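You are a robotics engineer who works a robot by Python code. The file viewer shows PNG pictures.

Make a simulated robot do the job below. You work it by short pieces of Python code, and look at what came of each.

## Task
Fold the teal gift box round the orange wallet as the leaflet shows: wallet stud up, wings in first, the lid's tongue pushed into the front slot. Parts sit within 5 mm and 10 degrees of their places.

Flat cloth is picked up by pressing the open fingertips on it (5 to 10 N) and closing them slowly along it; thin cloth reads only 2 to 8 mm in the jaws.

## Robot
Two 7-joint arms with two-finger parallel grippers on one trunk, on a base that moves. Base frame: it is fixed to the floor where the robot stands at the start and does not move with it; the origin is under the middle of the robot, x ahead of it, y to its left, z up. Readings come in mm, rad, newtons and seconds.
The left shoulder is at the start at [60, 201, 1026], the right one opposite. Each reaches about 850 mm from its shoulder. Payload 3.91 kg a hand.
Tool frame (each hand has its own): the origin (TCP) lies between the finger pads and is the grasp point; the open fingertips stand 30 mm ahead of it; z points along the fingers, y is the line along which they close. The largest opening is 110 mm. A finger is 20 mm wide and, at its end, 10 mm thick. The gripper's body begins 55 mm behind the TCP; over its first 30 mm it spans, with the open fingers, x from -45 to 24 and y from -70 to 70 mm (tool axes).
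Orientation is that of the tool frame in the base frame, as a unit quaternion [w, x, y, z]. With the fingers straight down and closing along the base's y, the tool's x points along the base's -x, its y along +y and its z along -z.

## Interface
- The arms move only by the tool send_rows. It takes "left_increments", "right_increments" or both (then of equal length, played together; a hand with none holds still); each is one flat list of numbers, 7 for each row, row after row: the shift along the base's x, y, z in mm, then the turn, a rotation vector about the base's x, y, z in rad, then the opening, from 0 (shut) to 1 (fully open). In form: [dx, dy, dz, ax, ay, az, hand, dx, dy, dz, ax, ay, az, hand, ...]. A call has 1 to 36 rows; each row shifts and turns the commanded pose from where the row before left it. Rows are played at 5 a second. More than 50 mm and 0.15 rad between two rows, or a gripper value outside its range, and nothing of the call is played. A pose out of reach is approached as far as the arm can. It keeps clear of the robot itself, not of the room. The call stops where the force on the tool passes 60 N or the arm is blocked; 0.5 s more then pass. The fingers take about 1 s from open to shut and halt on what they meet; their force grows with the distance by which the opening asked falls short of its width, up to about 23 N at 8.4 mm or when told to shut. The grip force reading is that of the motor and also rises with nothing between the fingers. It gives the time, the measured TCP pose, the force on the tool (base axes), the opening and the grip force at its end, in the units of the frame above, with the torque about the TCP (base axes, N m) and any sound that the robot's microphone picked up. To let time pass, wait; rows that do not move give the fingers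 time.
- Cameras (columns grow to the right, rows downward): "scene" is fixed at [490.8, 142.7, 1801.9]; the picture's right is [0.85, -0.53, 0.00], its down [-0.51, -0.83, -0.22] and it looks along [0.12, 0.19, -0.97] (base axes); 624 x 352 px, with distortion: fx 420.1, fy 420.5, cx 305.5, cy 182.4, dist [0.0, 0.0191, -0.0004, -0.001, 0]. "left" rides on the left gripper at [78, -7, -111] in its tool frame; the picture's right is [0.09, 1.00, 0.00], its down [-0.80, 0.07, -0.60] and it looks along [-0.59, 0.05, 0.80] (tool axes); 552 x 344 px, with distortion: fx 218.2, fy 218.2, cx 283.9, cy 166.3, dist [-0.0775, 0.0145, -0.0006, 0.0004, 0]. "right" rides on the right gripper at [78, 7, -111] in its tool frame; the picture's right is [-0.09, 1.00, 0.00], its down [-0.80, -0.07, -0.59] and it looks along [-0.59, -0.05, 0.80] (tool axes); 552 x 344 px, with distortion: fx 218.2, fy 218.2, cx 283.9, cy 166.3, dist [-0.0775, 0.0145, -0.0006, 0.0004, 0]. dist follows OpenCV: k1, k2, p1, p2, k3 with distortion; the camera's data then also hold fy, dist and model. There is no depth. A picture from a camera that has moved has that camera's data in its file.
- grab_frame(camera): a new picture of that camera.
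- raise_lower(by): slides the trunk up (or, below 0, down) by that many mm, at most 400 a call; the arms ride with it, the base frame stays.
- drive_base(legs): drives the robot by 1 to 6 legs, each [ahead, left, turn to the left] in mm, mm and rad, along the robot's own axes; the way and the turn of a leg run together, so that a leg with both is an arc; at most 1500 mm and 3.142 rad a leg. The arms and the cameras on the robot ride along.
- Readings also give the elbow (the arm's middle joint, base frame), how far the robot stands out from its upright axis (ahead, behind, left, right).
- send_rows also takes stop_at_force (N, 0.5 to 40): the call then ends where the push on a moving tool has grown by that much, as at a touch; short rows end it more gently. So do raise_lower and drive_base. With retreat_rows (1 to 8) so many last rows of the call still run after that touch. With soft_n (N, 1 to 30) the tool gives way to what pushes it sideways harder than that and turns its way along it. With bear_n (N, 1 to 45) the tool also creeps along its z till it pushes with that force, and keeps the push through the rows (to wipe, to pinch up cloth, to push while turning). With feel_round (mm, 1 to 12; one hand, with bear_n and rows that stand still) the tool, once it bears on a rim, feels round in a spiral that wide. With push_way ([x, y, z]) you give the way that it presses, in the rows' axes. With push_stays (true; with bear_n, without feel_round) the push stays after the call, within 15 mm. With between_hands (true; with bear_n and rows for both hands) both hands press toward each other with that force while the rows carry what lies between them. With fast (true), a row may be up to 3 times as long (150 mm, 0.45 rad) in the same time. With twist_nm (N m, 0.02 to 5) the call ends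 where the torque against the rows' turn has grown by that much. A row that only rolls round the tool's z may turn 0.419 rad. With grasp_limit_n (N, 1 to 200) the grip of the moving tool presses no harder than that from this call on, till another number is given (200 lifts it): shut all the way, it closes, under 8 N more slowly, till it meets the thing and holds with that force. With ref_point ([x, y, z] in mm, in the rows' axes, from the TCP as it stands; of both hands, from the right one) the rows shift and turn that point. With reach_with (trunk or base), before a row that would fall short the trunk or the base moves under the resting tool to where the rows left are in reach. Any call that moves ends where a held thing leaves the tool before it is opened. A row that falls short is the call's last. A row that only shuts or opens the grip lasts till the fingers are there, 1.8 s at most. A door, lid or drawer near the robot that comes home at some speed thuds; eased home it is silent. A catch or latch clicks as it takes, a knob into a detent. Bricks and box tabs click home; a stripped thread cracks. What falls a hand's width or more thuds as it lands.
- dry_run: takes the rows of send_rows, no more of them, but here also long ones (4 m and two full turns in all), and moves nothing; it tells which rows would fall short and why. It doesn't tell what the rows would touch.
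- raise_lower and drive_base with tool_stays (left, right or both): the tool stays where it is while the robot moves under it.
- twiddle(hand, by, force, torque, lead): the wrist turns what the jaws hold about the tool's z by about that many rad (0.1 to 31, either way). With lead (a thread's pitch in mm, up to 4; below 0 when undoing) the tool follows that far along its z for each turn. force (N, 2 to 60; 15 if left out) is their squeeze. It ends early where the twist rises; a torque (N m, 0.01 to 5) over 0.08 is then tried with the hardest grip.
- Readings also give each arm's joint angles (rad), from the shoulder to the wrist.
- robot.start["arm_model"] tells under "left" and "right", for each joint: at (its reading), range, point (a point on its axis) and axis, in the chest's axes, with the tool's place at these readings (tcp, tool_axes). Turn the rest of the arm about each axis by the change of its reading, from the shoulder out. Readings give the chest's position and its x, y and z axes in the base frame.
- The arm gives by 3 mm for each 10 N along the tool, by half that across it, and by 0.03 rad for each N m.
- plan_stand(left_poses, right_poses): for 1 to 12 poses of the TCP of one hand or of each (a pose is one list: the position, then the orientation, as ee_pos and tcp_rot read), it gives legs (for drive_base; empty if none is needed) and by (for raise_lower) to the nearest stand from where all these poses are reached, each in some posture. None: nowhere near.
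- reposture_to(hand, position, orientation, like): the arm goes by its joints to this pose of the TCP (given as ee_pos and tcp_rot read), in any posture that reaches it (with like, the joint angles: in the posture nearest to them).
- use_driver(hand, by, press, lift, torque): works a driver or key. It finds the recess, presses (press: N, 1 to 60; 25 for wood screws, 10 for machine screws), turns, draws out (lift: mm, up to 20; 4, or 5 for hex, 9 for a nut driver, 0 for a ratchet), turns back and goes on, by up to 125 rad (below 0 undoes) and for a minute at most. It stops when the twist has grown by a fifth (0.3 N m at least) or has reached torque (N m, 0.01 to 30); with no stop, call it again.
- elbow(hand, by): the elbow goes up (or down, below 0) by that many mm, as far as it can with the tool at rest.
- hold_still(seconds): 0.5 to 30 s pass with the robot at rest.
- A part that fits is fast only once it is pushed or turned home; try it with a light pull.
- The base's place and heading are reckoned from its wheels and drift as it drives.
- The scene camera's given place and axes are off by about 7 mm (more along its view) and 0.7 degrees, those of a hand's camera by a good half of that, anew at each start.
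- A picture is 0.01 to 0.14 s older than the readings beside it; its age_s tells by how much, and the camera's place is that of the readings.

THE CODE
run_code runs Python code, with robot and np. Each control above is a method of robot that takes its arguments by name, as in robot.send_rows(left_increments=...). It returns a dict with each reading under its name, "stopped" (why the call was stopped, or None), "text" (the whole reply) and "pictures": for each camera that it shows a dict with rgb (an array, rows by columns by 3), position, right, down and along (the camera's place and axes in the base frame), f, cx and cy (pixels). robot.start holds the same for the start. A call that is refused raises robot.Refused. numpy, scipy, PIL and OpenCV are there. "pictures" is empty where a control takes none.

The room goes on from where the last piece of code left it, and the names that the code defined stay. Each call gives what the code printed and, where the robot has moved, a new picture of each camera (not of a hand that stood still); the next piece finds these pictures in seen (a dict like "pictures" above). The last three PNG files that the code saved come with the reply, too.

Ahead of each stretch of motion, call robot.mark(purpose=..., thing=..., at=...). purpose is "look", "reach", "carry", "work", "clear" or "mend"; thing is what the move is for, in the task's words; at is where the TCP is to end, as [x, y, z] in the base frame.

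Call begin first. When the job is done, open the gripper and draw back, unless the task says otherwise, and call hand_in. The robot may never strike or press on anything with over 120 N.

Request:
begin()

```text
The code runs in /workdir/runs/start0.
t: 0.0
left_ee_pos: [199.7, 561.5, 1017.2]
left_tcp_rot: [-0.001, 0.0, 1.0, -0.002]
left_contact_force: [-0.6, -0.3, 0.0]
left_moment: [0.01, 0.02, 0.01]
left_grip_width: 109.9
left_grasp_force: 0.1
left_joint angles: [1.077, -0.023, -0.021, 1.688, -0.171, 1.169, -1.054]
left_elbow: [55.0, 311.4, 1346.5]
right_ee_pos: [445.9, -10.3, 1089.9]
right_tcp_rot: [-0.001, 0.001, 1.0, -0.001]
right_contact_force: [0.0, 0.3, 0.6]
right_moment: [0.0, 0.0, -0.03]
right_grip_width: 110.2
right_grasp_force: 0.1
right_joint angles: [-0.789, 0.559, -0.272, 1.356, -0.157, 1.431, 0.581]
right_elbow: [188.5, -180.0, 1337.0]
trunk travel left (down, up): [-470.0, 120.0]
robot x, y, heading: [2.9, 1.3, 0.001]
stands out: [497.0, 287.0, 632.0, 298.0]
chest position: [1.0, 0.3, 1025.9]
chest axes: [[1.0, 0.0, -0.0012], [0.0, 1.0, -0.0011], [0.0012, 0.0011, 1.0]]
at 0 s; pictures: scene, right, left
```

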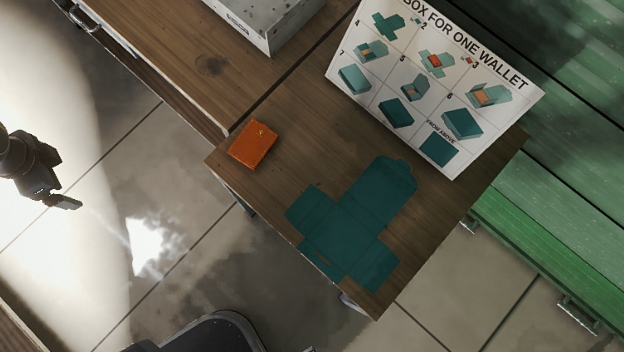

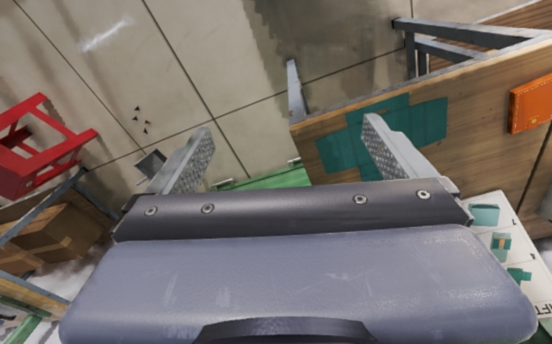

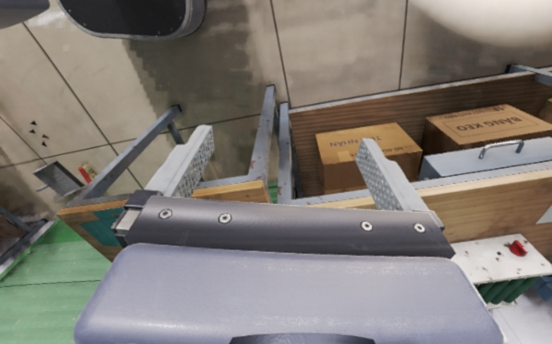

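```python
from PIL import Image
import cv2
print(robot.start.keys())
P=robot.start['pictures']
for k in P: print(k,{a:b for a,b in P[k].items() if a!='rgb'})
def up(img,box,s,name):
    im=Image.fromarray(img).crop(box); im=im.resize((im.width*s,im.height*s),Image.BICUBIC); im.save(name)
fr=[robot.grab_frame(camera='scene') for i in range(12)]
print(fr[0].keys())
A=np.mean([f['pictures']['scene']['rgb'].astype(float) for f in fr],0)
A8=np.clip(A,0,255).astype(np.uint8)
up(A8,(320,0,550,190),6,'leaf.png')
G=(255*(A/255)**0.6).astype(np.uint8)
up(G,(200,100,450,330),5,'blank.png')
print(robot.start['arm_model'])
```

```text
dict_keys(['stopped', 'text', 't', 'left_ee_pos', 'left_tcp_rot', 'left_contact_force', 'left_moment', 'left_grip_width', 'left_grasp_force', 'left_joint angles', 'left_elbow', 'right_ee_pos', 'right_tcp_rot', 'right_contact_force', 'right_moment', 'right_grip_width', 'right_grasp_force', 'right_joint angles', 'right_elbow', 'trunk travel left (down, up)', 'robot x, y, heading', 'stands out', 'chest position', 'chest axes', 'pictures', 'arm_model'])
scene {'position': array([ 490.8,  142.7, 1801.9]), 'right': array([ 0.8506, -0.5259,  0.    ]), 'down': array([-0.5126, -0.8291, -0.2234]), 'along': array([ 0.1175,  0.19  , -0.9747]), 'f': 420.1, 'cx': 305.5, 'cy': 182.4, 'fy': 420.5, 'dist': array([ 0.    ,  0.0191, -0.0004, -0.001 ,  0.    ]), 'model': 'radial', 'age_s': 0.054}
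right {'position': array([ 368.1,   -3.5, 1201.6]), 'right': array([ 8.830e-02,  9.961e-01, -1.000e-04]), 'down': array([ 0.8012, -0.0709,  0.5942]), 'along': array([ 0.592 , -0.0525, -0.8043]), 'f': 218.2, 'cx': 283.9, 'cy': 166.3, 'fy': 218.2, 'dist': array([-0.0775,  0.0145, -0.0006,  0.0004,  0.    ]), 'model': 'radial', 'age_s': 0.024}
left {'position': array([ 121.8,  555.7, 1129.6]), 'right': array([-0.0889,  0.996 , -0.0018]), 'down': array([0.8021, 0.0727, 0.5928]), 'along': array([ 0.5906,  0.0512, -0.8054]), 'f': 218.2, 'cx': 283.9, 'cy': 166.3, 'fy': 218.2, 'dist': array([-0.0775,  0.0145, -0.0006,  0.0004,  0.    ]), 'model': 'radial', 'age_s': 0.047}
dict_keys(['stopped', 'text', 'taken', 'pictures'])
{'left': {'at': [1.076, -0.02304, -0.02112, 1.68704, -0.17122, 1.16902, -1.05453], 'range': [[-2.25147, 2.25147], [-1.46608, 2.05949], [-2.56563, 2.56563], [0.03491, 2.6529], [-2.86234, 2.86234], [-2.00713, 2.00713], [-3.00197, 3.00197]], 'point': [[59.0, 145.2, -150.7], [58.8, 200.2, 0.5], [57.6, 233.0, 96.5], [54.7, 309.3, 320.4], [100.1, 389.3, 281.5], [196.6, 559.2, 198.8], [196.7, 559.2, 128.8]], 'axis': [[-0.0011, 0.3418, 0.9398], [-0.8799, 0.4462, -0.1633], [0.0121, -0.3226, -0.9465], [-0.8898, 0.4285, -0.1574], [-0.4546, -0.8009, 0.3897], [-0.8698, 0.4935, -0.0005], [-0.0011, -0.0011, 1.0]], 'slides': [False, False, False, False, False, False, False], 'tcp': [196.8, 559.4, -6.2], 'tool_axes': [[-1.0, -0.0001, -0.0011], [-0.0001, 1.0, 0.0011], [0.0011, 0.0011, -1.0]]}, 'right': {'at': [-0.78959, 0.55798, -0.27192, 1.35612, -0.15656, 1.43047, 0.58067], 'range': [[-2.25147, 2.25147], [-1.46608, 2.05949], [-2.56563, 2.56563], [0.03491, 2.6529], [-2.86234, 2.86234], [-2.00713, 2.00713], [-3.00197, 3.00197]], 'point': [[59.0, -147.2, -151.1], [58.8, -202.6,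 0.1], [96.5, -196.4, 94.0], [184.5, -181.9, 313.2], [267.1, -127.6, 299.4], [442.8, -12.4, 270.0], [442.9, -12.3, 200.0]], 'axis': [[0.0011, 0.344, -0.939], [-0.7104, 0.6611, 0.2414], [0.3717, 0.0612, 0.9263], [-0.5238, 0.8377, 0.1548], [0.8281, 0.5433, -0.1383], [-0.5485, 0.8361, 0.0003], [0.0012, 0.0011, -1.0]], 'slides': [False, False, False, False, False, False, False], 'tcp': [443.1, -12.1, 65.0], 'tool_axes': [[-1.0, 0.0, -0.0012], [0.0, 1.0, 0.0011], [0.0012, 0.0011, -1.0]]}}
at 0 s; pictures: leaf.png, blank.png
```

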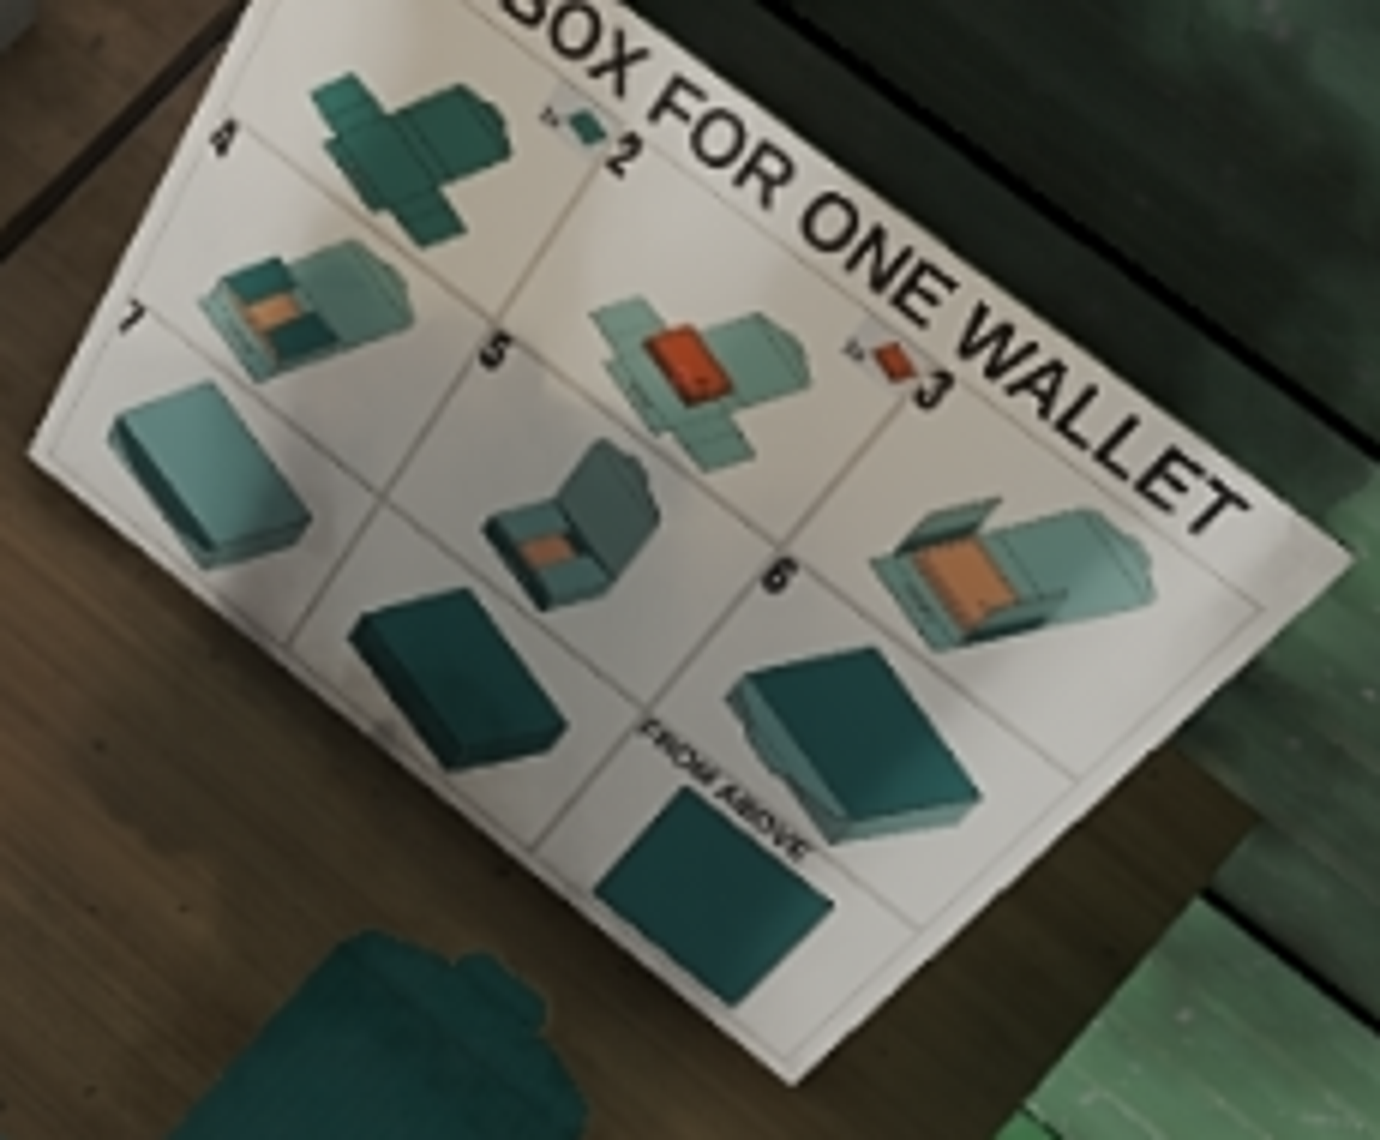

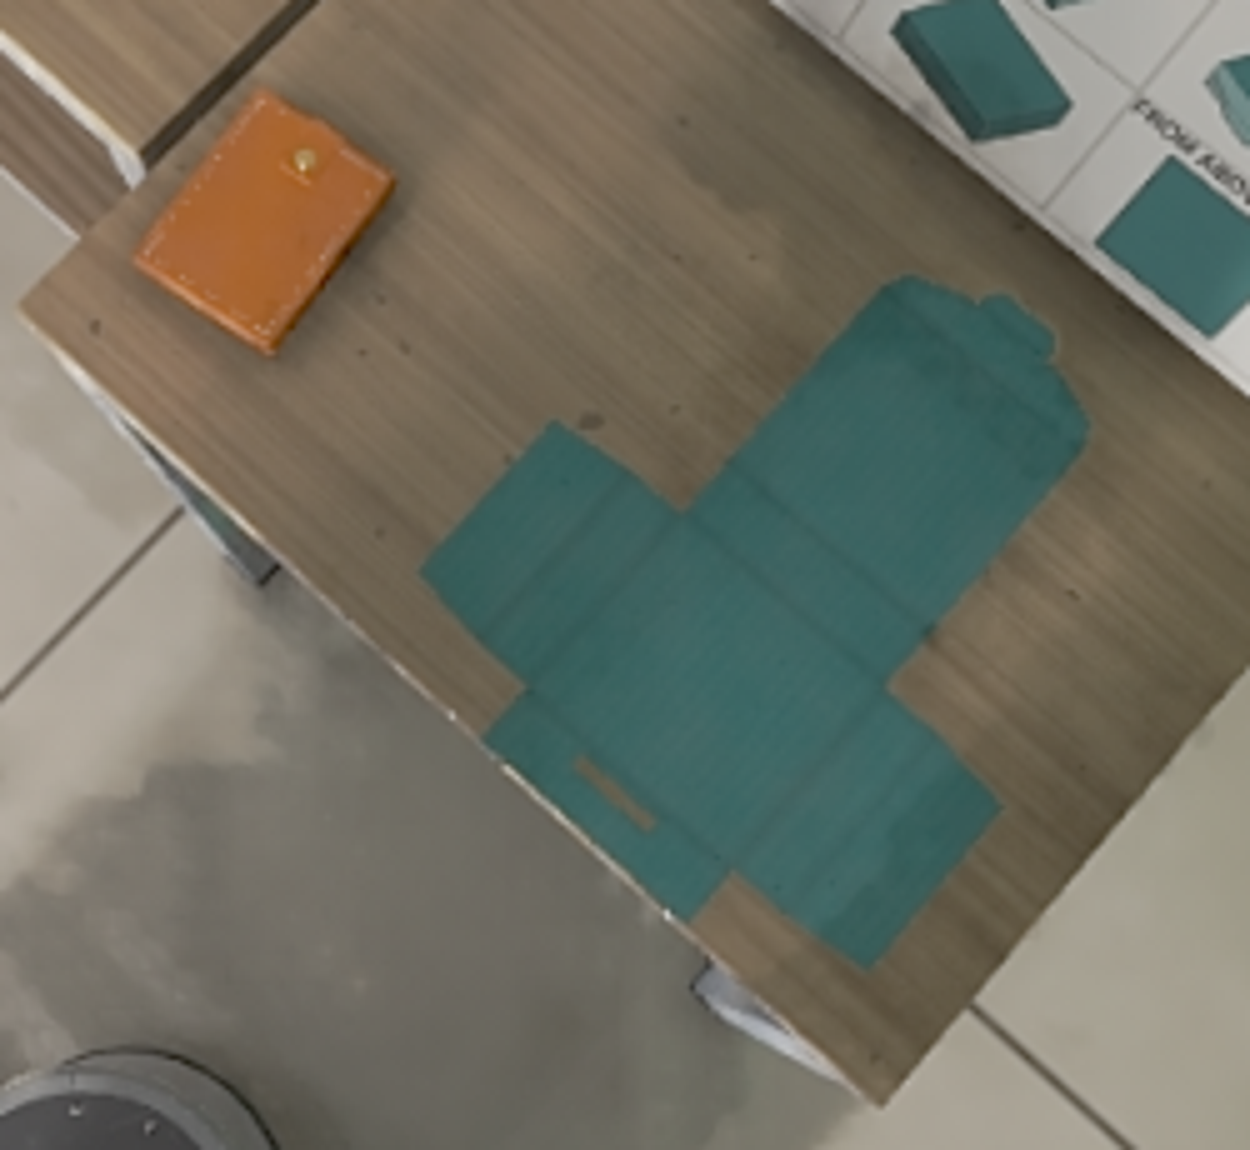

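```python
from scipy.spatial.transform import Rotation as Rot
def avg(cam,n=8):
    fr=[robot.grab_frame(camera=cam)['pictures'][cam] for i in range(n)]
    p=dict(fr[-1]); p['rgb']=np.clip(np.mean([f['rgb'].astype(float) for f in fr],0),0,255).astype(np.uint8); return p
def K(p): return np.array([[p['f'],0,p['cx']],[0,p['fy'],p['cy']],[0,0,1.]])
def Rm(p): return np.array([p['right'],p['down'],p['along']])
def ray(p,u,v):
    n=cv2.undistortPointsIter(np.array([[[u,v]]],float),K(p),np.array(p['dist'],float),None,None,(3,50,1e-9))[0,0]
    d=Rm(p).T@np.array([n[0],n[1],1]); return np.array(p['position']),d/np.linalg.norm(d)
def onz(p,u,v,z):
    o,d=ray(p,u,v); return o+d*(z-o[2])/d[2]
def proj(p,X):
    X=np.atleast_2d(np.array(X,float)); C=(X-p['position'])@Rm(p).T
    return cv2.projectPoints(C,np.zeros(3),np.zeros(3),K(p),np.array(p['dist'],float))[0][:,0]
def tri(*obs):
    M=np.zeros((3,3));b=np.zeros(3);rs=[]
    for p,u,v in obs:
        o,d=ray(p,u,v);Q=np.eye(3)-np.outer(d,d);M+=Q;b+=Q@o;rs.append((o,Q))
    X=np.linalg.solve(M,b); return X,[round(float(np.linalg.norm(Q@(X-o))),1) for o,Q in rs]
S0=avg('scene',16);R0=avg('right');L0=avg('left')
up(R0['rgb'],(270,40,552,250),5,'r.png')
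# leaflet rectification
src=np.float32([[320+28/6,458/6],[320+793/6,1085/6],[320+1352/6,558/6],[320+245/6,0]])
src=np.float32([[320+50/6,452/6],[320+790/6,1058/6],[320+1262/6,608/6],[320+612/6,135/6]])-0.5
dst=np.float32([[50,1100],[1400,1100],[1400,150],[500,150]])
H=cv2.getPerspectiveTransform(src,dst)
W=cv2.warpPerspective(S0['rgb'],H,(1450,1150),flags=cv2.INTER_LANCZOS4)
Image.fromarray((255*(W/255)**0.7).astype(np.uint8)).save('leaf.png')
up(L0['rgb'],(30,100,330,280),4,'l.png')
```

```text
at 0 s; pictures: r.png, leaf.png, l.png
```

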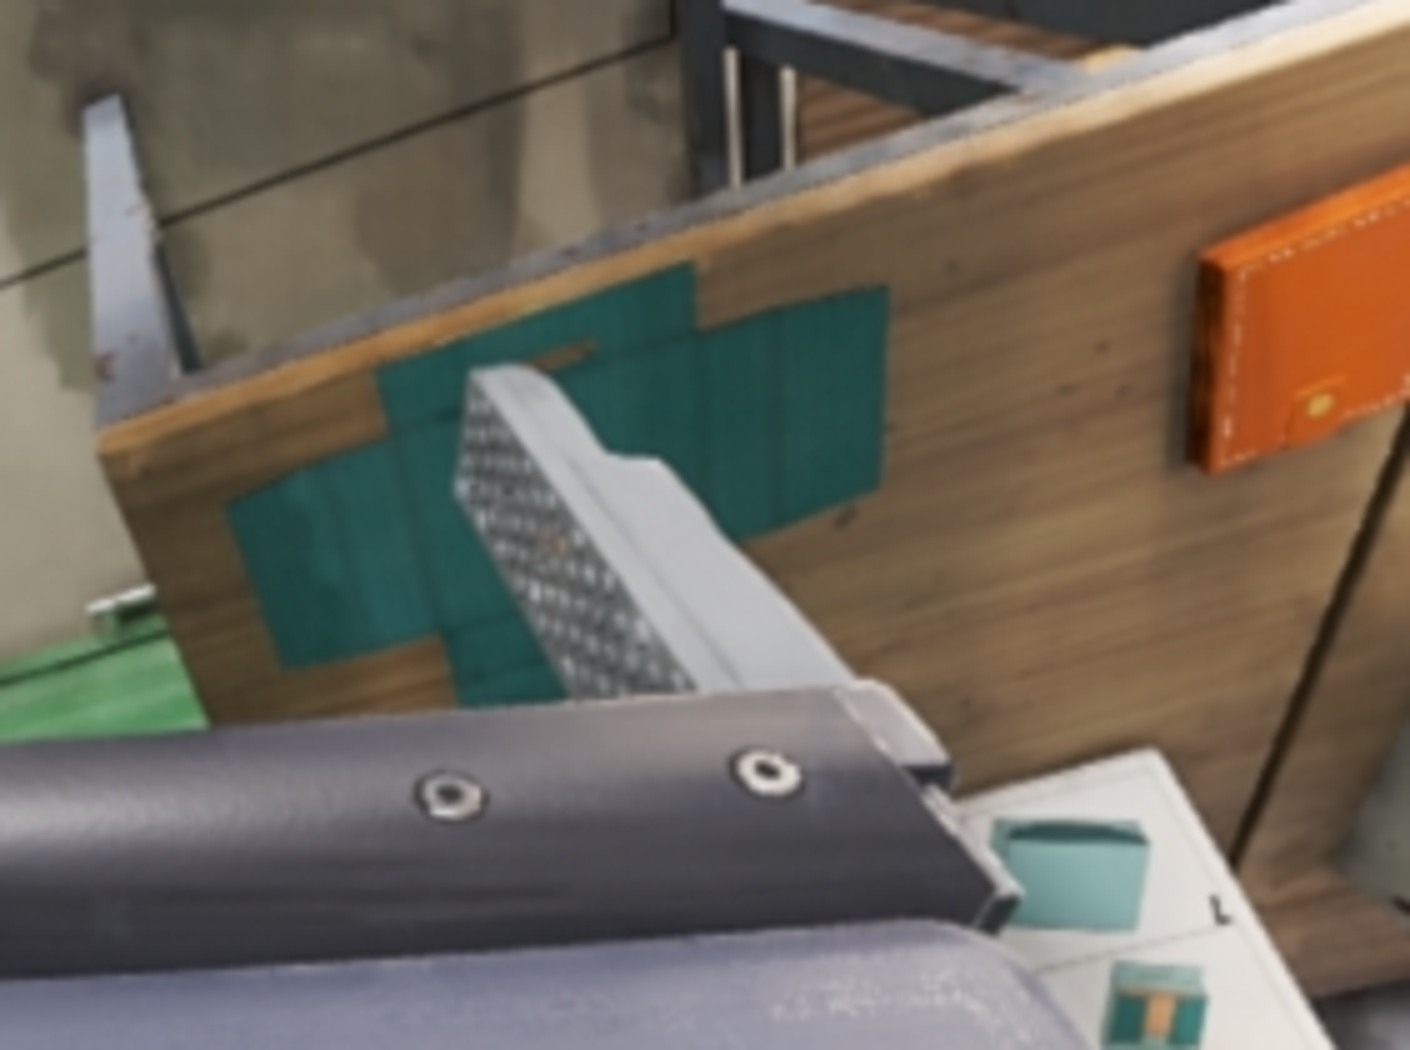

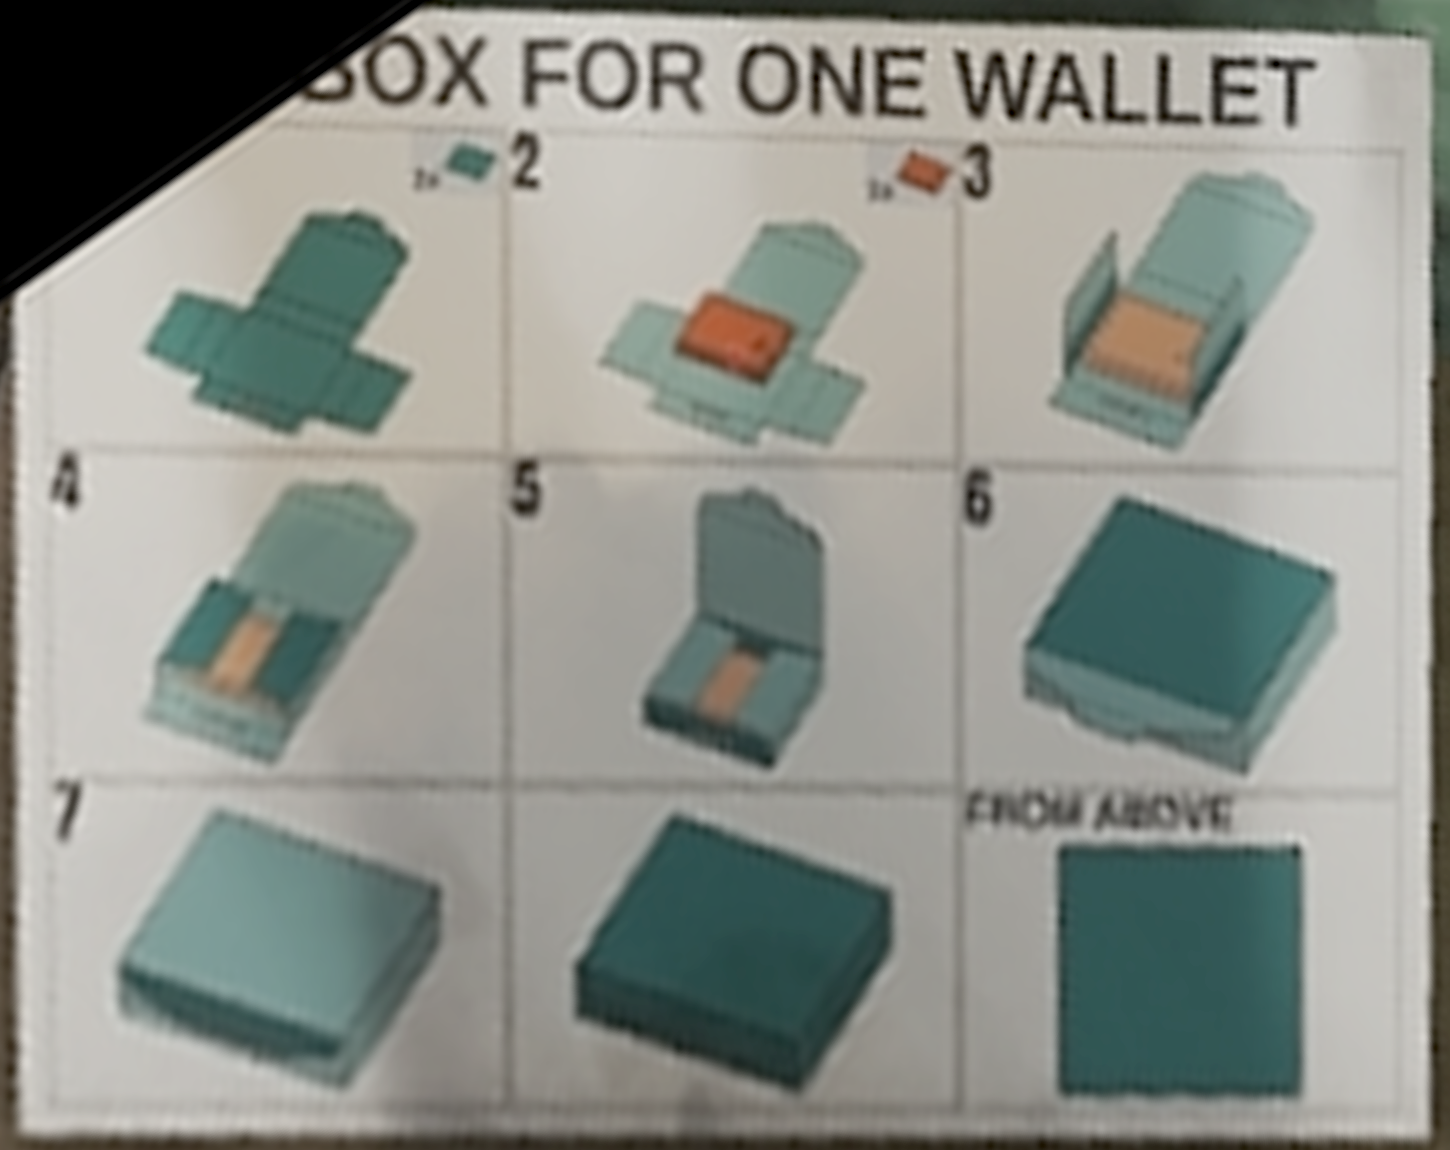

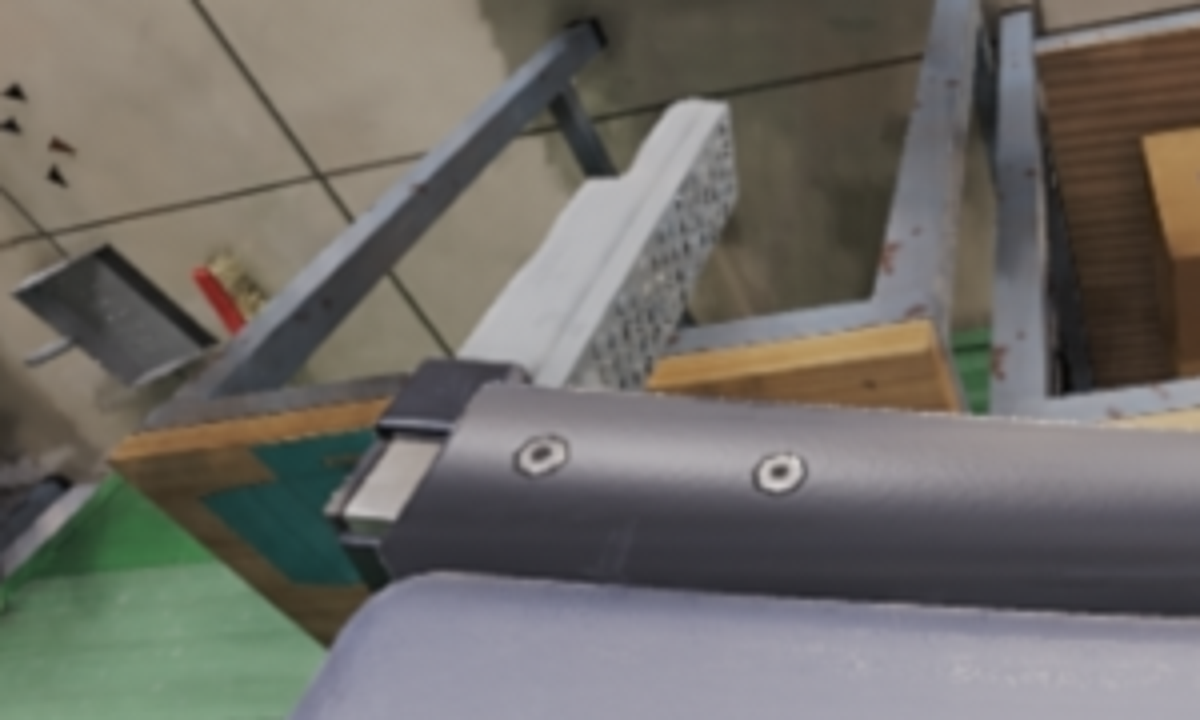

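```python
s=lambda x,y:(S0,200+x/5-0.5,100+y/5-0.5)
r=lambda x,y:(R0,270+x/5-0.5,40+y/5-0.5)
l=lambda x,y:(L0,30+x/4-0.5,100+y/4-0.5)
pts={'Lwing_front':(s(419,572),r(889,285)),'Lwing_back':(s(555,420),r(881,487)),'baseFL':(s(526,688),r(697,332)),
'frontL':(s(483,738),r(695,259)),'frontR':(s(688,923),r(375,369),l(252,447)),'baseFR':(s(732,871),r(387,436),l(275,480)),'Rwing_front':(s(868,971),r(226,507),l(203,497)),
'Rwing_back':(s(1003,806),r(284,671),l(293,582)),'baseBR':(s(888,688),r(441,633)),'tableFR':(s(884,1105),r(102,455),l(110,463)),'stud':(s(305,160),r(1320,404)),
'w_FR':(s(270,352),r(1226,267)),'w_BR':(s(394,179),r(1210,472)),'spot':(s(591,421),r(846,517)),'tableFL':(s(18,303),l(938,345)),'spot2':(s(96,326),l(872,385))}
for k,o in pts.items():
    X,e=tri(*o);print(k,X.round(1),e)
```

```text
Lwing_front [525.7 300.2 797.9] [0.4, 0.4]
Lwing_back [620.8 331.  793.1] [0.7, 0.7]
baseFL [539.8 225.8 799.7] [0.1, 0.1]
frontL [509.8 216.4 802.7] [0.5, 0.5]
frontR [554.3 102.3 781.7] [11.4, 2.2, 10.1]
baseFR [583.3 109.3 784.7] [8.7, 1.5, 7.7]
Rwing_front [614.2  39.8 780.7] [11.7, 3.3, 9.1]
Rwing_back [708.4  67.4 782.4] [8.6, 3.5, 5.7]
baseBR [685.1 138.6 794.4] [4.1, 4.1]
tableFR [587.  -13.7 778.9] [12.1, 4.3, 10.0]
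stud [585.1 506.4 805.7] [1.4, 1.4]
w_FR [520.9 429.  807.8] [2.1, 2.1]
w_BR [617.2 475.6 803.4] [0.5, 0.5]
spot [636.2 321.3 791.3] [0.4, 0.4]
tableFL [427.3 533.8 781.2] [7.5, 7.5]
spot2 [455.1 500.  786.6] [6.8, 6.8]
at 0 s; pictures: none, as the robot has not moved
```

```python
from scipy.optimize import least_squares
def adj(p,d):
    q=dict(p); R=Rot.from_rotvec(d[3:]).as_matrix()
    q['position']=np.array(p['position'])+d[:3]
    for k in('right','down','along'): q[k]=R@np.array(p[k])
    return q
cams=[S0,R0,L0]
flat=['baseFL','baseFR','baseBR','tableFR','spot','tableFL','spot2']
names=list(pts)
X0=np.array([tri(*pts[k])[0] for k in names])
def res(x):
    D=x[:18].reshape(3,6); z=x[18]; X=x[19:].reshape(-1,3); out=[]
    C=[adj(c,d) for c,d in zip(cams,D)]
    for k,Xk in zip(names,X):
        for p,u,v in pts[k]:
            i=[j for j in range(3) if cams[j] is p][0]
            out+=list((proj(C[i],Xk)[0]-[u,v])/0.5)
        if k in flat: out.append((Xk[2]-z)/0.7)
    out+=list(D[0,:3]/np.array([5,5,9]))+list(D[0,3:]/0.008)
    for i in(1,2): out+=list(D[i,:3]/3)+list(D[i,3:]/0.005)
    return np.array(out)
sol=least_squares(res,np.r_[np.zeros(18),790,X0.ravel()])
x=sol.x;print(sol.cost,x[18]);print(x[:18].reshape(3,6).round(4))
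cov=np.linalg.inv(sol.jac.T@sol.jac);print('sd z',np.sqrt(cov[18,18]))
for k,Xk in zip(names,x[19:].reshape(-1,3)):print(k,Xk.round(1))
Dsc=x[:6].copy();S0a=adj(S0,x[:6]);R0a=adj(R0,x[6:12]);ZT=x[18]
def ortho(p,c,th,z,half=(200,200),s=3,gam=0.7,grid=20):
    # picture: up = +a (heading th), left = +b
    a=np.array([np.cos(th),np.sin(th),0]);b=np.array([-np.sin(th),np.cos(th),0])
    h,w=int(2*half[0]*s),int(2*half[1]*s)
    vv,uu=np.mgrid[0:h,0:w]
    X=np.array([c[0],c[1],z])+((half[0]-vv/s)[...,None]*a+(half[1]-uu/s)[...,None]*b)
    C=(X-p['position'])@Rm(p).T; xn=C[...,0]/C[...,2];yn=C[...,1]/C[...,2];r2=xn**2+yn**2
    k1,k2,p1,p2,k3=p['dist'];f=1+k1*r2+k2*r2*r2
    mx=(xn*f+2*p1*xn*yn+p2*(r2+2*xn*xn))*p['f']+p['cx'];my=(yn*f+p1*(r2+2*yn*yn)+2*p2*xn*yn)*p['fy']+p['cy']
    mx[C[...,2]<=0]=-10
    W=cv2.remap(p['rgb'],mx.astype(np.float32),my.astype(np.float32),cv2.INTER_CUBIC)
    W=(255*(W/255)**gam).astype(np.uint8)
    if grid:
        for t in range(-(half[1]//grid)*grid,half[1]+1,grid):
            u=int((half[1]-t)*s);cv2.line(W,(u,0),(u,8),(255,255,0));cv2.putText(W,str(t),(u-10,20),0,0.35,(255,255,0))
        for t in range(-(half[0]//grid)*grid,half[0]+1,grid):
            v=int((half[0]-t)*s);cv2.line(W,(0,v),(8,v),(255,255,0));cv2.putText(W,str(t),(10,v+4),0,0.35,(255,255,0))
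    return W
Image.fromarray(ortho(S0a,(650,250),np.radians(19),ZT,(220,320),2.4)).save('o.png')
```

```text
20.338003533559554 779.7426124657393
[[ 3.50830e+00  1.85010e+00 -1.03763e+01  9.70000e-03 -4.90000e-03
  -5.00000e-04]
 [ 7.08400e-01 -4.82600e-01  1.25310e+00  5.00000e-04 -1.10000e-03
   9.00000e-04]
 [-1.97130e+00 -1.83500e-01 -1.00100e-01 -6.00000e-04  1.80000e-03
  -3.60000e-03]]
sd z 4.538528593059044
Lwing_front [534.  313.4 781.4]
Lwing_back [630.3 343.3 780.2]
baseFL [549.4 238.1 779.8]
frontL [518.6 229.  781.6]
frontR [556.8 105.6 779.5]
baseFR [586.6 112.3 780.6]
Rwing_front [616.3  43.2 779.3]
Rwing_back [710.3  70.8 782.1]
baseBR [696.5 147.2 779.7]
tableFR [588.2  -9.6 779.2]
stud [592.7 519.5 796.7]
w_FR [528.3 442.4 796.2]
w_BR [625.4 488.4 794.3]
spot [645.6 332.8 779.6]
tableFL [432.4 537.7 779.2]
spot2 [461.6 503.9 780.1]
at 0 s; pictures: o.png
```

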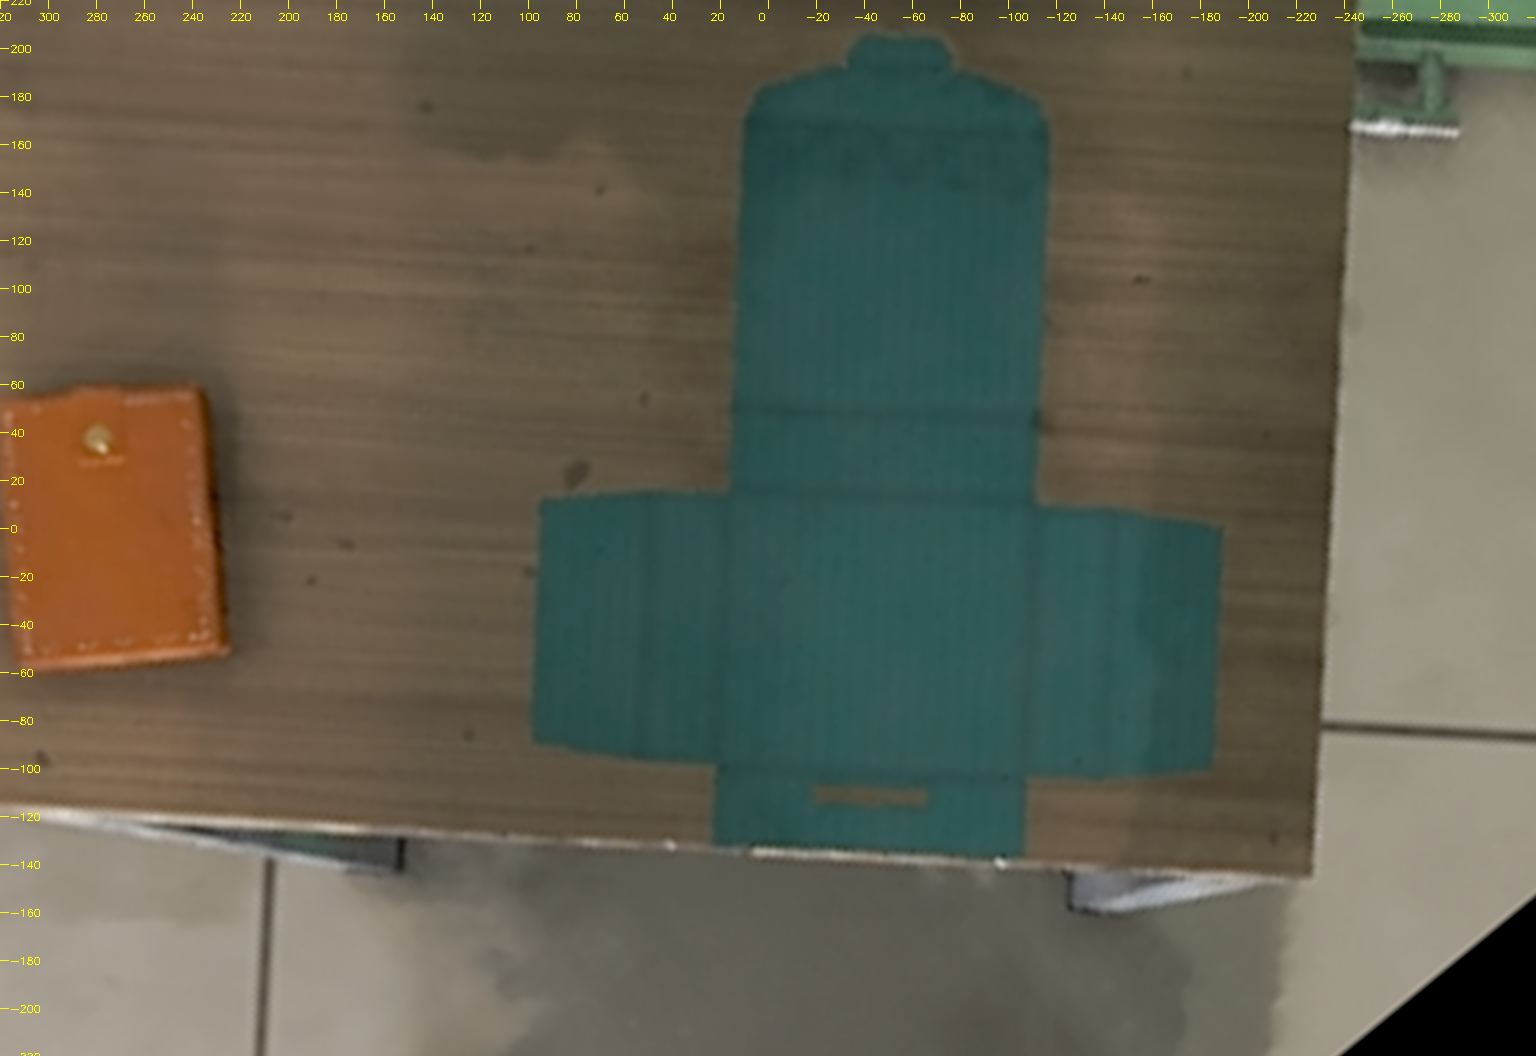

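```python
def q2R(q): return Rot.from_quat([q[1],q[2],q[3],q[0]]).as_matrix()
def R2q(R):
    q=Rot.from_matrix(R).as_quat(); return [float(q[3]),float(q[0]),float(q[1]),float(q[2])]
def view(p,box,s,name,lines=(),gam=0.8,pts=()):
    im=Image.fromarray((255*(p['rgb']/255)**gam).astype(np.uint8)).crop(box); im=np.array(im.resize((int(im.width*s),int(im.height*s)),Image.BICUBIC))
    for L in lines:
        L=np.array(L,float); Q=np.concatenate([np.linspace(L[i],L[i+1],8) for i in range(len(L)-1)])
        C=(Q-p['position'])@Rm(p).T; ok=(C[:,2]>5)&(np.hypot(C[:,0],C[:,1])<1.9*C[:,2])
        uv=(proj(p,Q)+0.5-np.array(box[:2]))*s
        for i in range(len(Q)-1):
            if ok[i] and ok[i+1]: cv2.line(im,tuple(int(round(t)) for t in uv[i]),tuple(int(round(t)) for t in uv[i+1]),(255,40,40),1,cv2.LINE_AA)
    for X in pts:
        uv=(proj(p,X)[0]+0.5-np.array(box[:2]))*s; cv2.circle(im,tuple(int(round(t)) for t in uv),3,(255,255,0),1)
    if name: Image.fromarray(im).save(name)
    return im
st=robot.start
def fingerlines(st,h):
    p=np.array(st[h+'_ee_pos']);R=q2R(st[h+'_tcp_rot']);w=st[h+'_grip_width']/2;out=[]
    for sg in(1,-1):
        out.append([p+R@np.array(v) for v in[(10,sg*w,-30),(10,sg*w,30),(-10,sg*w,30),(-10,sg*w,-30)]])
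        out.append([p+R@np.array(v) for v in[(10,sg*w,30),(10,sg*(w+10),30),(10,sg*(w+10),0)]])
    return out
view(R0,(110,90,480,230),4,'r.png',fingerlines(st,'right'))
view(L0,(110,100,480,240),4,'l.png',fingerlines(st,'left'))
view(S0,(0,110,110,230),9,'s.png',gam=0.5);
```

```text
at 0 s; pictures: r.png, l.png, s.png
```

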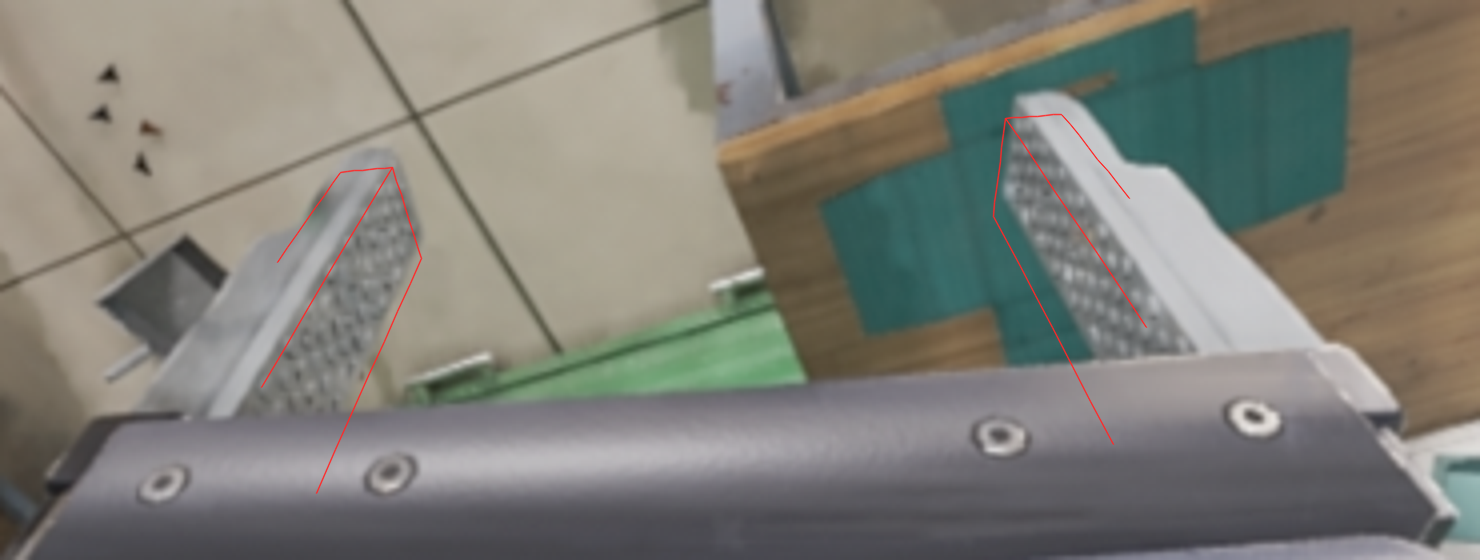

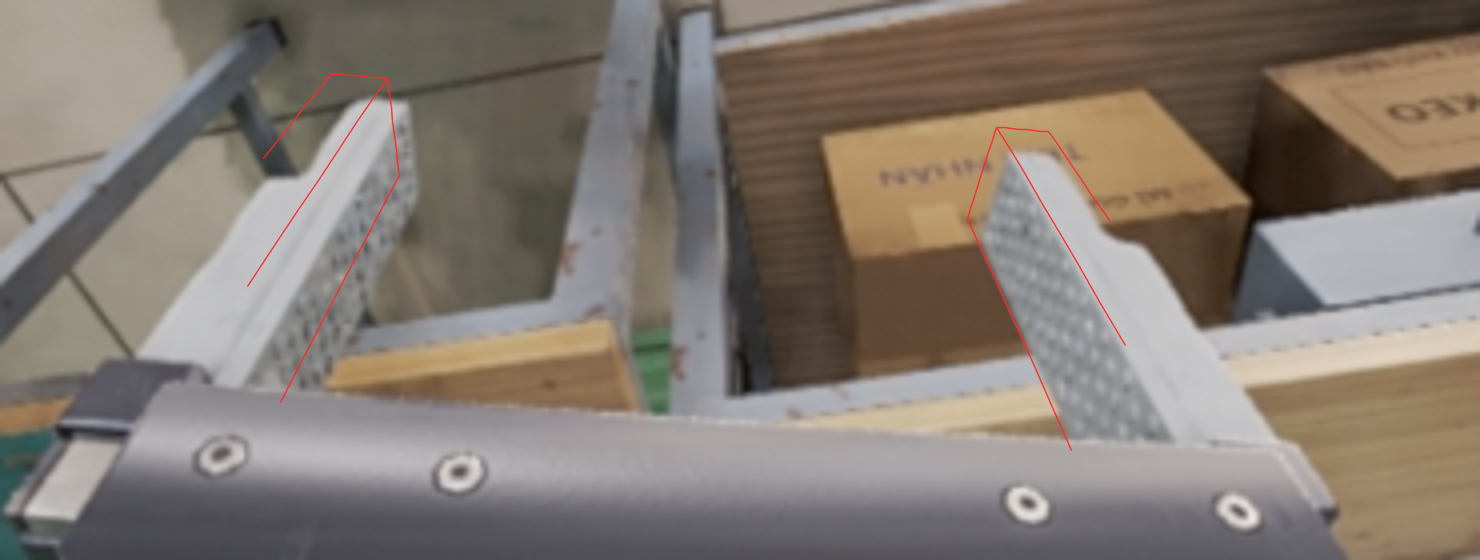

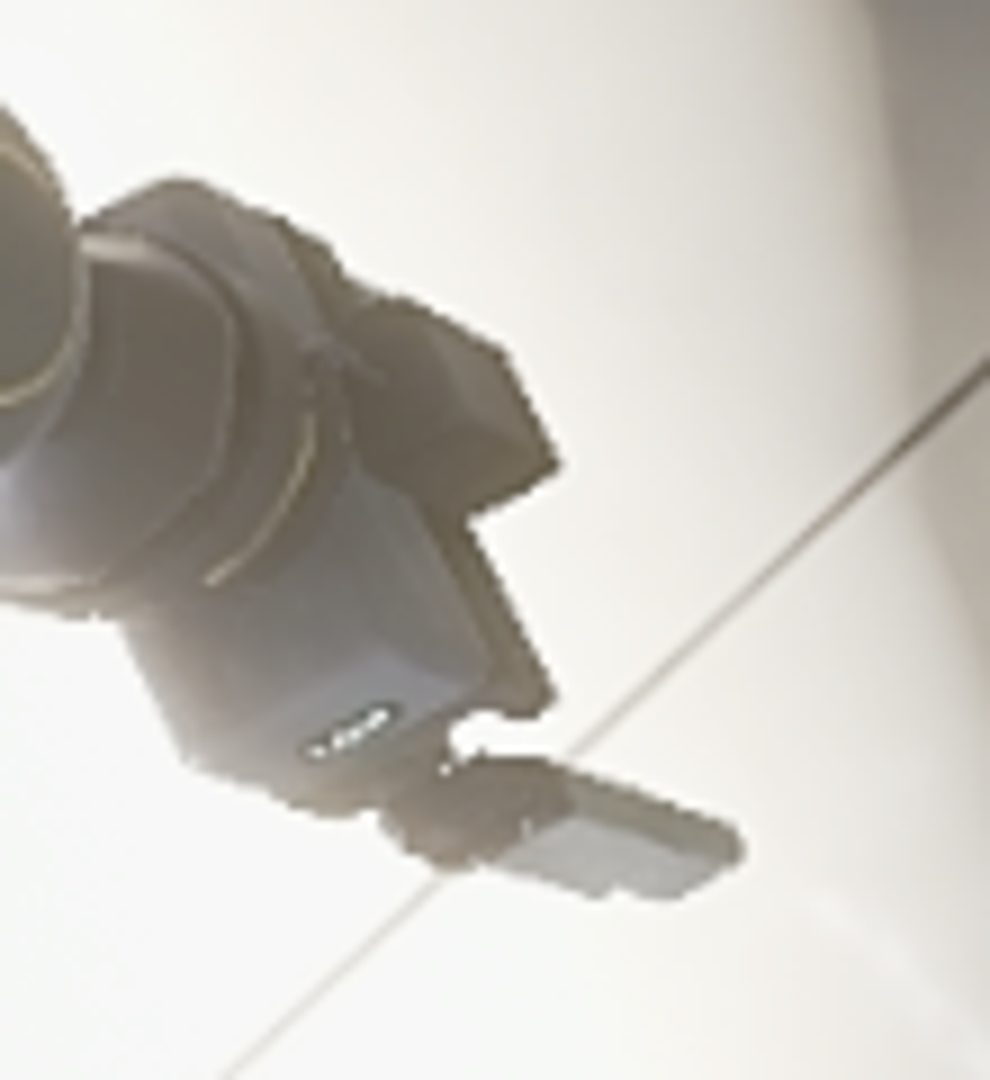

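```python
for z in(200,280,330):
    print(z,[onz(S0a,u,v,z)[:2].round() for u,v in[(222,310),(245,317),(262,345),(175,330)]],[onz(L0,u,v,z)[:2].round() for u,v in[(140,40),(90,35),(200,22)]])
print('leg',tri((R0,290.5,60),(L0,178,107)))
view(S0,(100,230,400,352),4,'s.png',gam=0.6)
AM=robot.start['arm_model']
def fk(h,q):
    m=AM[h];R=np.eye(3);t=np.zeros(3);pts=[];axs=[]
    for i in range(7):
        p=R@np.array(m['point'][i])+t;a=R@np.array(m['axis'][i]);a/=np.linalg.norm(a);pts.append(p);axs.append(a)
        Ri=Rot.from_rotvec(a*(q[i]-m['at'][i])).as_matrix();R=Ri@R;t=Ri@(t-p)+p
    return R@np.array(m['tcp'])+t,R@np.array(m['tool_axes']).T,np.array(pts),np.array(axs)
def ik(h,p,R,q0,it=60):
    q=np.array(q0,float);lo,hi=np.array(AM[h]['range']).T
    for k in range(it):
        pc,Rc,P_,A_=fk(h,q);e=np.r_[(p-pc)/300,Rot.from_matrix(R@Rc.T).as_rotvec()]
        if np.linalg.norm(e)<3e-4:break
        J=np.r_[np.cross(A_,pc-P_).T/300,A_.T]
        w=np.clip(np.minimum(q-lo,hi-q)/0.5,0.05,1)
        dq=w*(J.T@np.linalg.solve((J*w)@J.T+1e-3*np.eye(6),e));dq*=min(1,0.25/np.abs(dq).max())
        q=np.clip(q+dq,lo+.03,hi-.03)
    return q,np.linalg.norm(e[:3])*300,np.linalg.norm(e[3:]),P_
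def ori(yaw=0,tilt=0,side=0):
    # fingers down, camera to the robot; tilt lowers the camera side; side tilts about tool x; then yaw about z (deg)
    R0_=np.diag([-1.,1,-1])
    return Rot.from_euler('z',yaw,degrees=True).as_matrix()@Rot.from_euler('y',-tilt,degrees=True).as_matrix()@Rot.from_euler('x',side,degrees=True).as_matrix()@R0_
print(ori(0,30).round(2))
K_={'wallet':('left',(33,318,0),ori(5)),'place':('left',(0,0,0),ori(-90)),'holdL':('left',(0,0,20),ori(-90,30)),'wingL':('left',(0,152,0),ori(-90)),
'wingR':('right',(0,-152,0),ori(90)),'holdR':('right',(0,-10,25),ori(90,30)),'lidR':('right',(257,0,0),ori(0,5)),'lidR2':('right',(257,0,0),ori(0,10,20)),'frontR':('right',(-100,0,0),ori(0,5)),
'flapR45':('right',(-70,0,15),ori(0,45)),'flapR60':('right',(-90,0,15),ori(0,60))}
for a0,b0 in[(-440,0),(-470,50)]:
  print(a0,b0)
  for k,(h,tip,R) in K_.items():
    p=np.array(tip,float)-30*R[:,2]+[-a0,-b0,780-1026]
    q,e1,e2,P_=ik(h,p,R,st[h+'_joint angles']);print(k,q.round(2),round(e1,1),round(e2,3),P_[3].round())
```

```text
200 [array([186., 226.]), array([245., 161.]), array([250.,  46.]), array([ 10., 254.])] [array([250.,   7.]), array([ 242., -192.]), array([177., 250.])]
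280 [array([202., 222.]), array([258., 160.]), array([262.,  51.]), array([ 34., 249.])] [array([239.,  54.]), array([ 231., -128.]), array([172., 276.])]
330 [array([212., 219.]), array([266., 159.]), array([270.,  54.]), array([ 50., 245.])] [array([232.,  83.]), array([225., -87.]), array([169., 293.])]
leg (array([590.71000787,  14.64897752,   6.34445429]), [8.5, 8.5])
[[-0.87  0.    0.5 ]
 [ 0.    1.    0.  ]
 [-0.5   0.   -0.87]]
-440 0
wallet [ 0.43  0.71  0.22  1.69 -0.71  0.79  0.34] 0.0 0.0 [260. 374. 209.]
place [-0.    1.08  0.64  1.69 -1.11  1.03 -0.31] 0.0 0.0 [357. 254. 150.]
holdL [ 0.2   0.9   0.51  1.85 -0.49  0.48 -1.01] 0.0 0.0 [318. 322. 179.]
wingL [ 0.27  0.83  0.5   1.88 -1.03  0.86 -0.64] 0.1 0.0 [298. 341. 193.]
wingR [-0.18  0.76 -0.08  1.88 -0.52  0.61 -1.01] 0.0 0.0 [ 288. -248.  244.]
holdR [ 0.09  0.84  0.34  1.86 -0.18  0.46 -1.28] 0.0 0.0 [ 308. -302.  205.]
lidR [-0.3   1.67 -0.26  0.06 -0.11  1.44  0.32] 1.1 0.002 [380. -98.   4.]
lidR2 [-0.2   1.36 -0.09  0.68  0.07  0.94  0.09] 0.0 0.0 [ 383. -165.   90.]
frontR [-0.89  0.88 -0.32  2.08 -0.24  0.37  0.88] 0.0 0.0 [223. -87. 272.]
flapR45 [-1.81  1.53 -0.93  2.33 -0.44 -0.34  1.82] 0.0 0.0 [-22. 101. 125.]
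flapR60 [-2.21  1.85 -0.82  2.36 -0.2  -0.28  2.07] 0.0 0.0 [-134.   75.    1.]
-470 50
wallet [ 0.33  0.8   0.27  1.62 -0.75  0.85  0.47] 0.0 0.0 [287. 356. 196.]
place [-0.09  1.2   0.66  1.47 -1.1   1.12 -0.35] 0.0 0.0 [373. 214. 125.]
holdL [ 0.12  1.03  0.57  1.69 -0.6   0.56 -0.86] 0.0 0.0 [346. 293. 153.]
wingL [ 0.18  0.95  0.55  1.73 -1.04  0.96 -0.59] 0.0 0.0 [329. 314. 169.]
wingR [-0.05  0.76 -0.08  1.77 -0.49  0.67 -1.18] 0.0 0.0 [ 292. -276.  234.]
holdR [ 0.2   0.83  0.32  1.77 -0.12  0.57 -1.45] 0.0 0.0 [ 302. -327.  199.]
lidR [-0.21  1.67 -0.26  0.06 -0.11  1.45  0.23] 34.3 0.048 [ 388. -125.   -7.]
lidR2 [-0.11  1.44 -0.09  0.44  0.09  1.1   0.01] 0.0 0.0 [ 392. -183.   53.]
frontR [-0.74  0.83 -0.35  2.08 -0.27  0.36  0.73] 0.0 0.0 [ 243. -123.  272.]
flapR45 [-1.61  1.55 -1.    2.39 -0.34 -0.55  1.57] 0.0 0.0 [ 45. 112. 123.]
flapR60 [-1.99  1.92 -0.84  2.44  0.03 -0.55  1.78] 0.0 0.0 [-71. 109. -10.]
at 0 s; pictures: s.png
```

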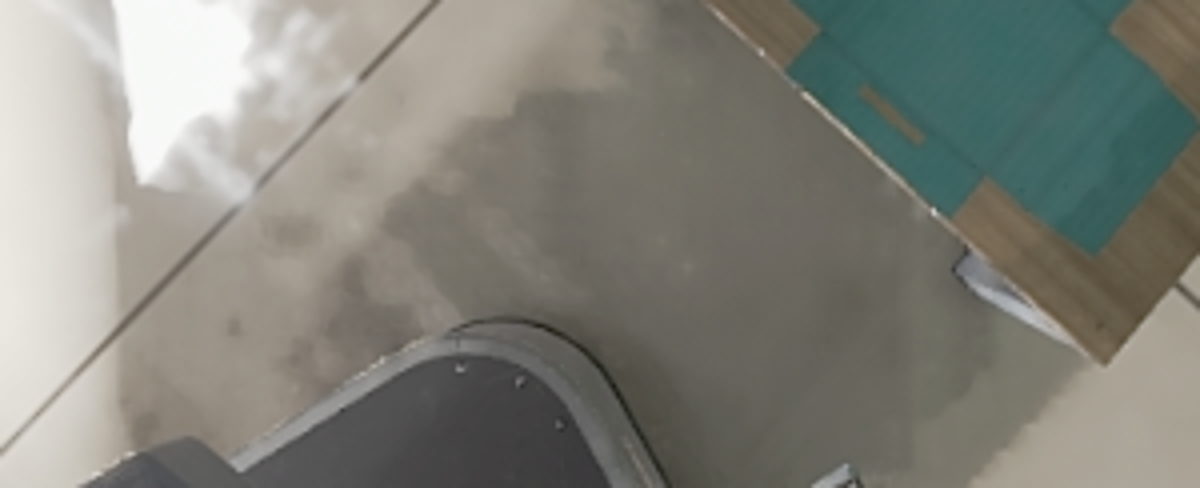

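```python
th=np.radians(17);ea=np.array([np.cos(th),np.sin(th)]);eb=np.array([-np.sin(th),np.cos(th)]);c0=np.array([623,192.6])
for u,v in[(325,76),(452,181),(529,135)]:
    X=onz(S0a,u,v,780)[:2]-c0;print('leaflet/table',X@ea,X@eb)
goal=c0-445*ea+30*eb-np.array([2.9,1.3])
V=np.array([[np.sin(th),-(1-np.cos(th))],[1-np.cos(th),np.sin(th)]])/th
v=np.linalg.solve(V,goal);print(goal,v)
robot.mark(purpose='reach',thing='orange wallet',at=[560,495,812])
o=robot.drive_base(legs=[[float(v[0]),float(v[1]),float(th)]]);print(o['text'])
```

```text
leaflet/table 295.9517459554996 304.19247091869994
leaflet/table 287.3834144765181 -118.00707550620317
leaflet/table 513.0699484685786 -193.14918654160658
[185.77323245  89.88373408] [197.74287886  61.6633454 ]
t: 2.0
left_ee_pos: [213.3, 681.0, 1018.5]
left_tcp_rot: [0.0, -0.143, 0.99, -0.001]
left_contact_force: [0.1, 1.0, 0.1]
left_moment: [-0.03, 0.01, 0.0]
left_grip_width: 109.9
left_grasp_force: 0.1
left_joint angles: [1.075, -0.023, -0.021, 1.686, -0.171, 1.171, -1.054]
left_elbow: [145.5, 400.5, 1345.1]
right_ee_pos: [612.1, 203.3, 1088.3]
right_tcp_rot: [-0.002, -0.143, 0.99, -0.002]
right_contact_force: [-0.4, -0.4, 0.0]
right_moment: [0.0, 0.04, 0.0]
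right_grip_width: 110.2
right_grasp_force: 0.1
right_joint angles: [-0.789, 0.56, -0.272, 1.354, -0.157, 1.433, 0.581]
right_elbow: [412.7, -35.4, 1336.1]
trunk travel left (down, up): [-470.0, 120.0]
robot x, y, heading: [180.8, 88.1, 0.291]
stands out: [498.0, 287.0, 632.0, 298.0]
chest position: [182.3, 86.9, 1026.2]
chest axes: [[0.9588, 0.2842, -0.0014], [-0.2842, 0.9588, -0.0013], [0.001, 0.0016, 1.0]]
at 2 s; pictures: scene, right, left
```

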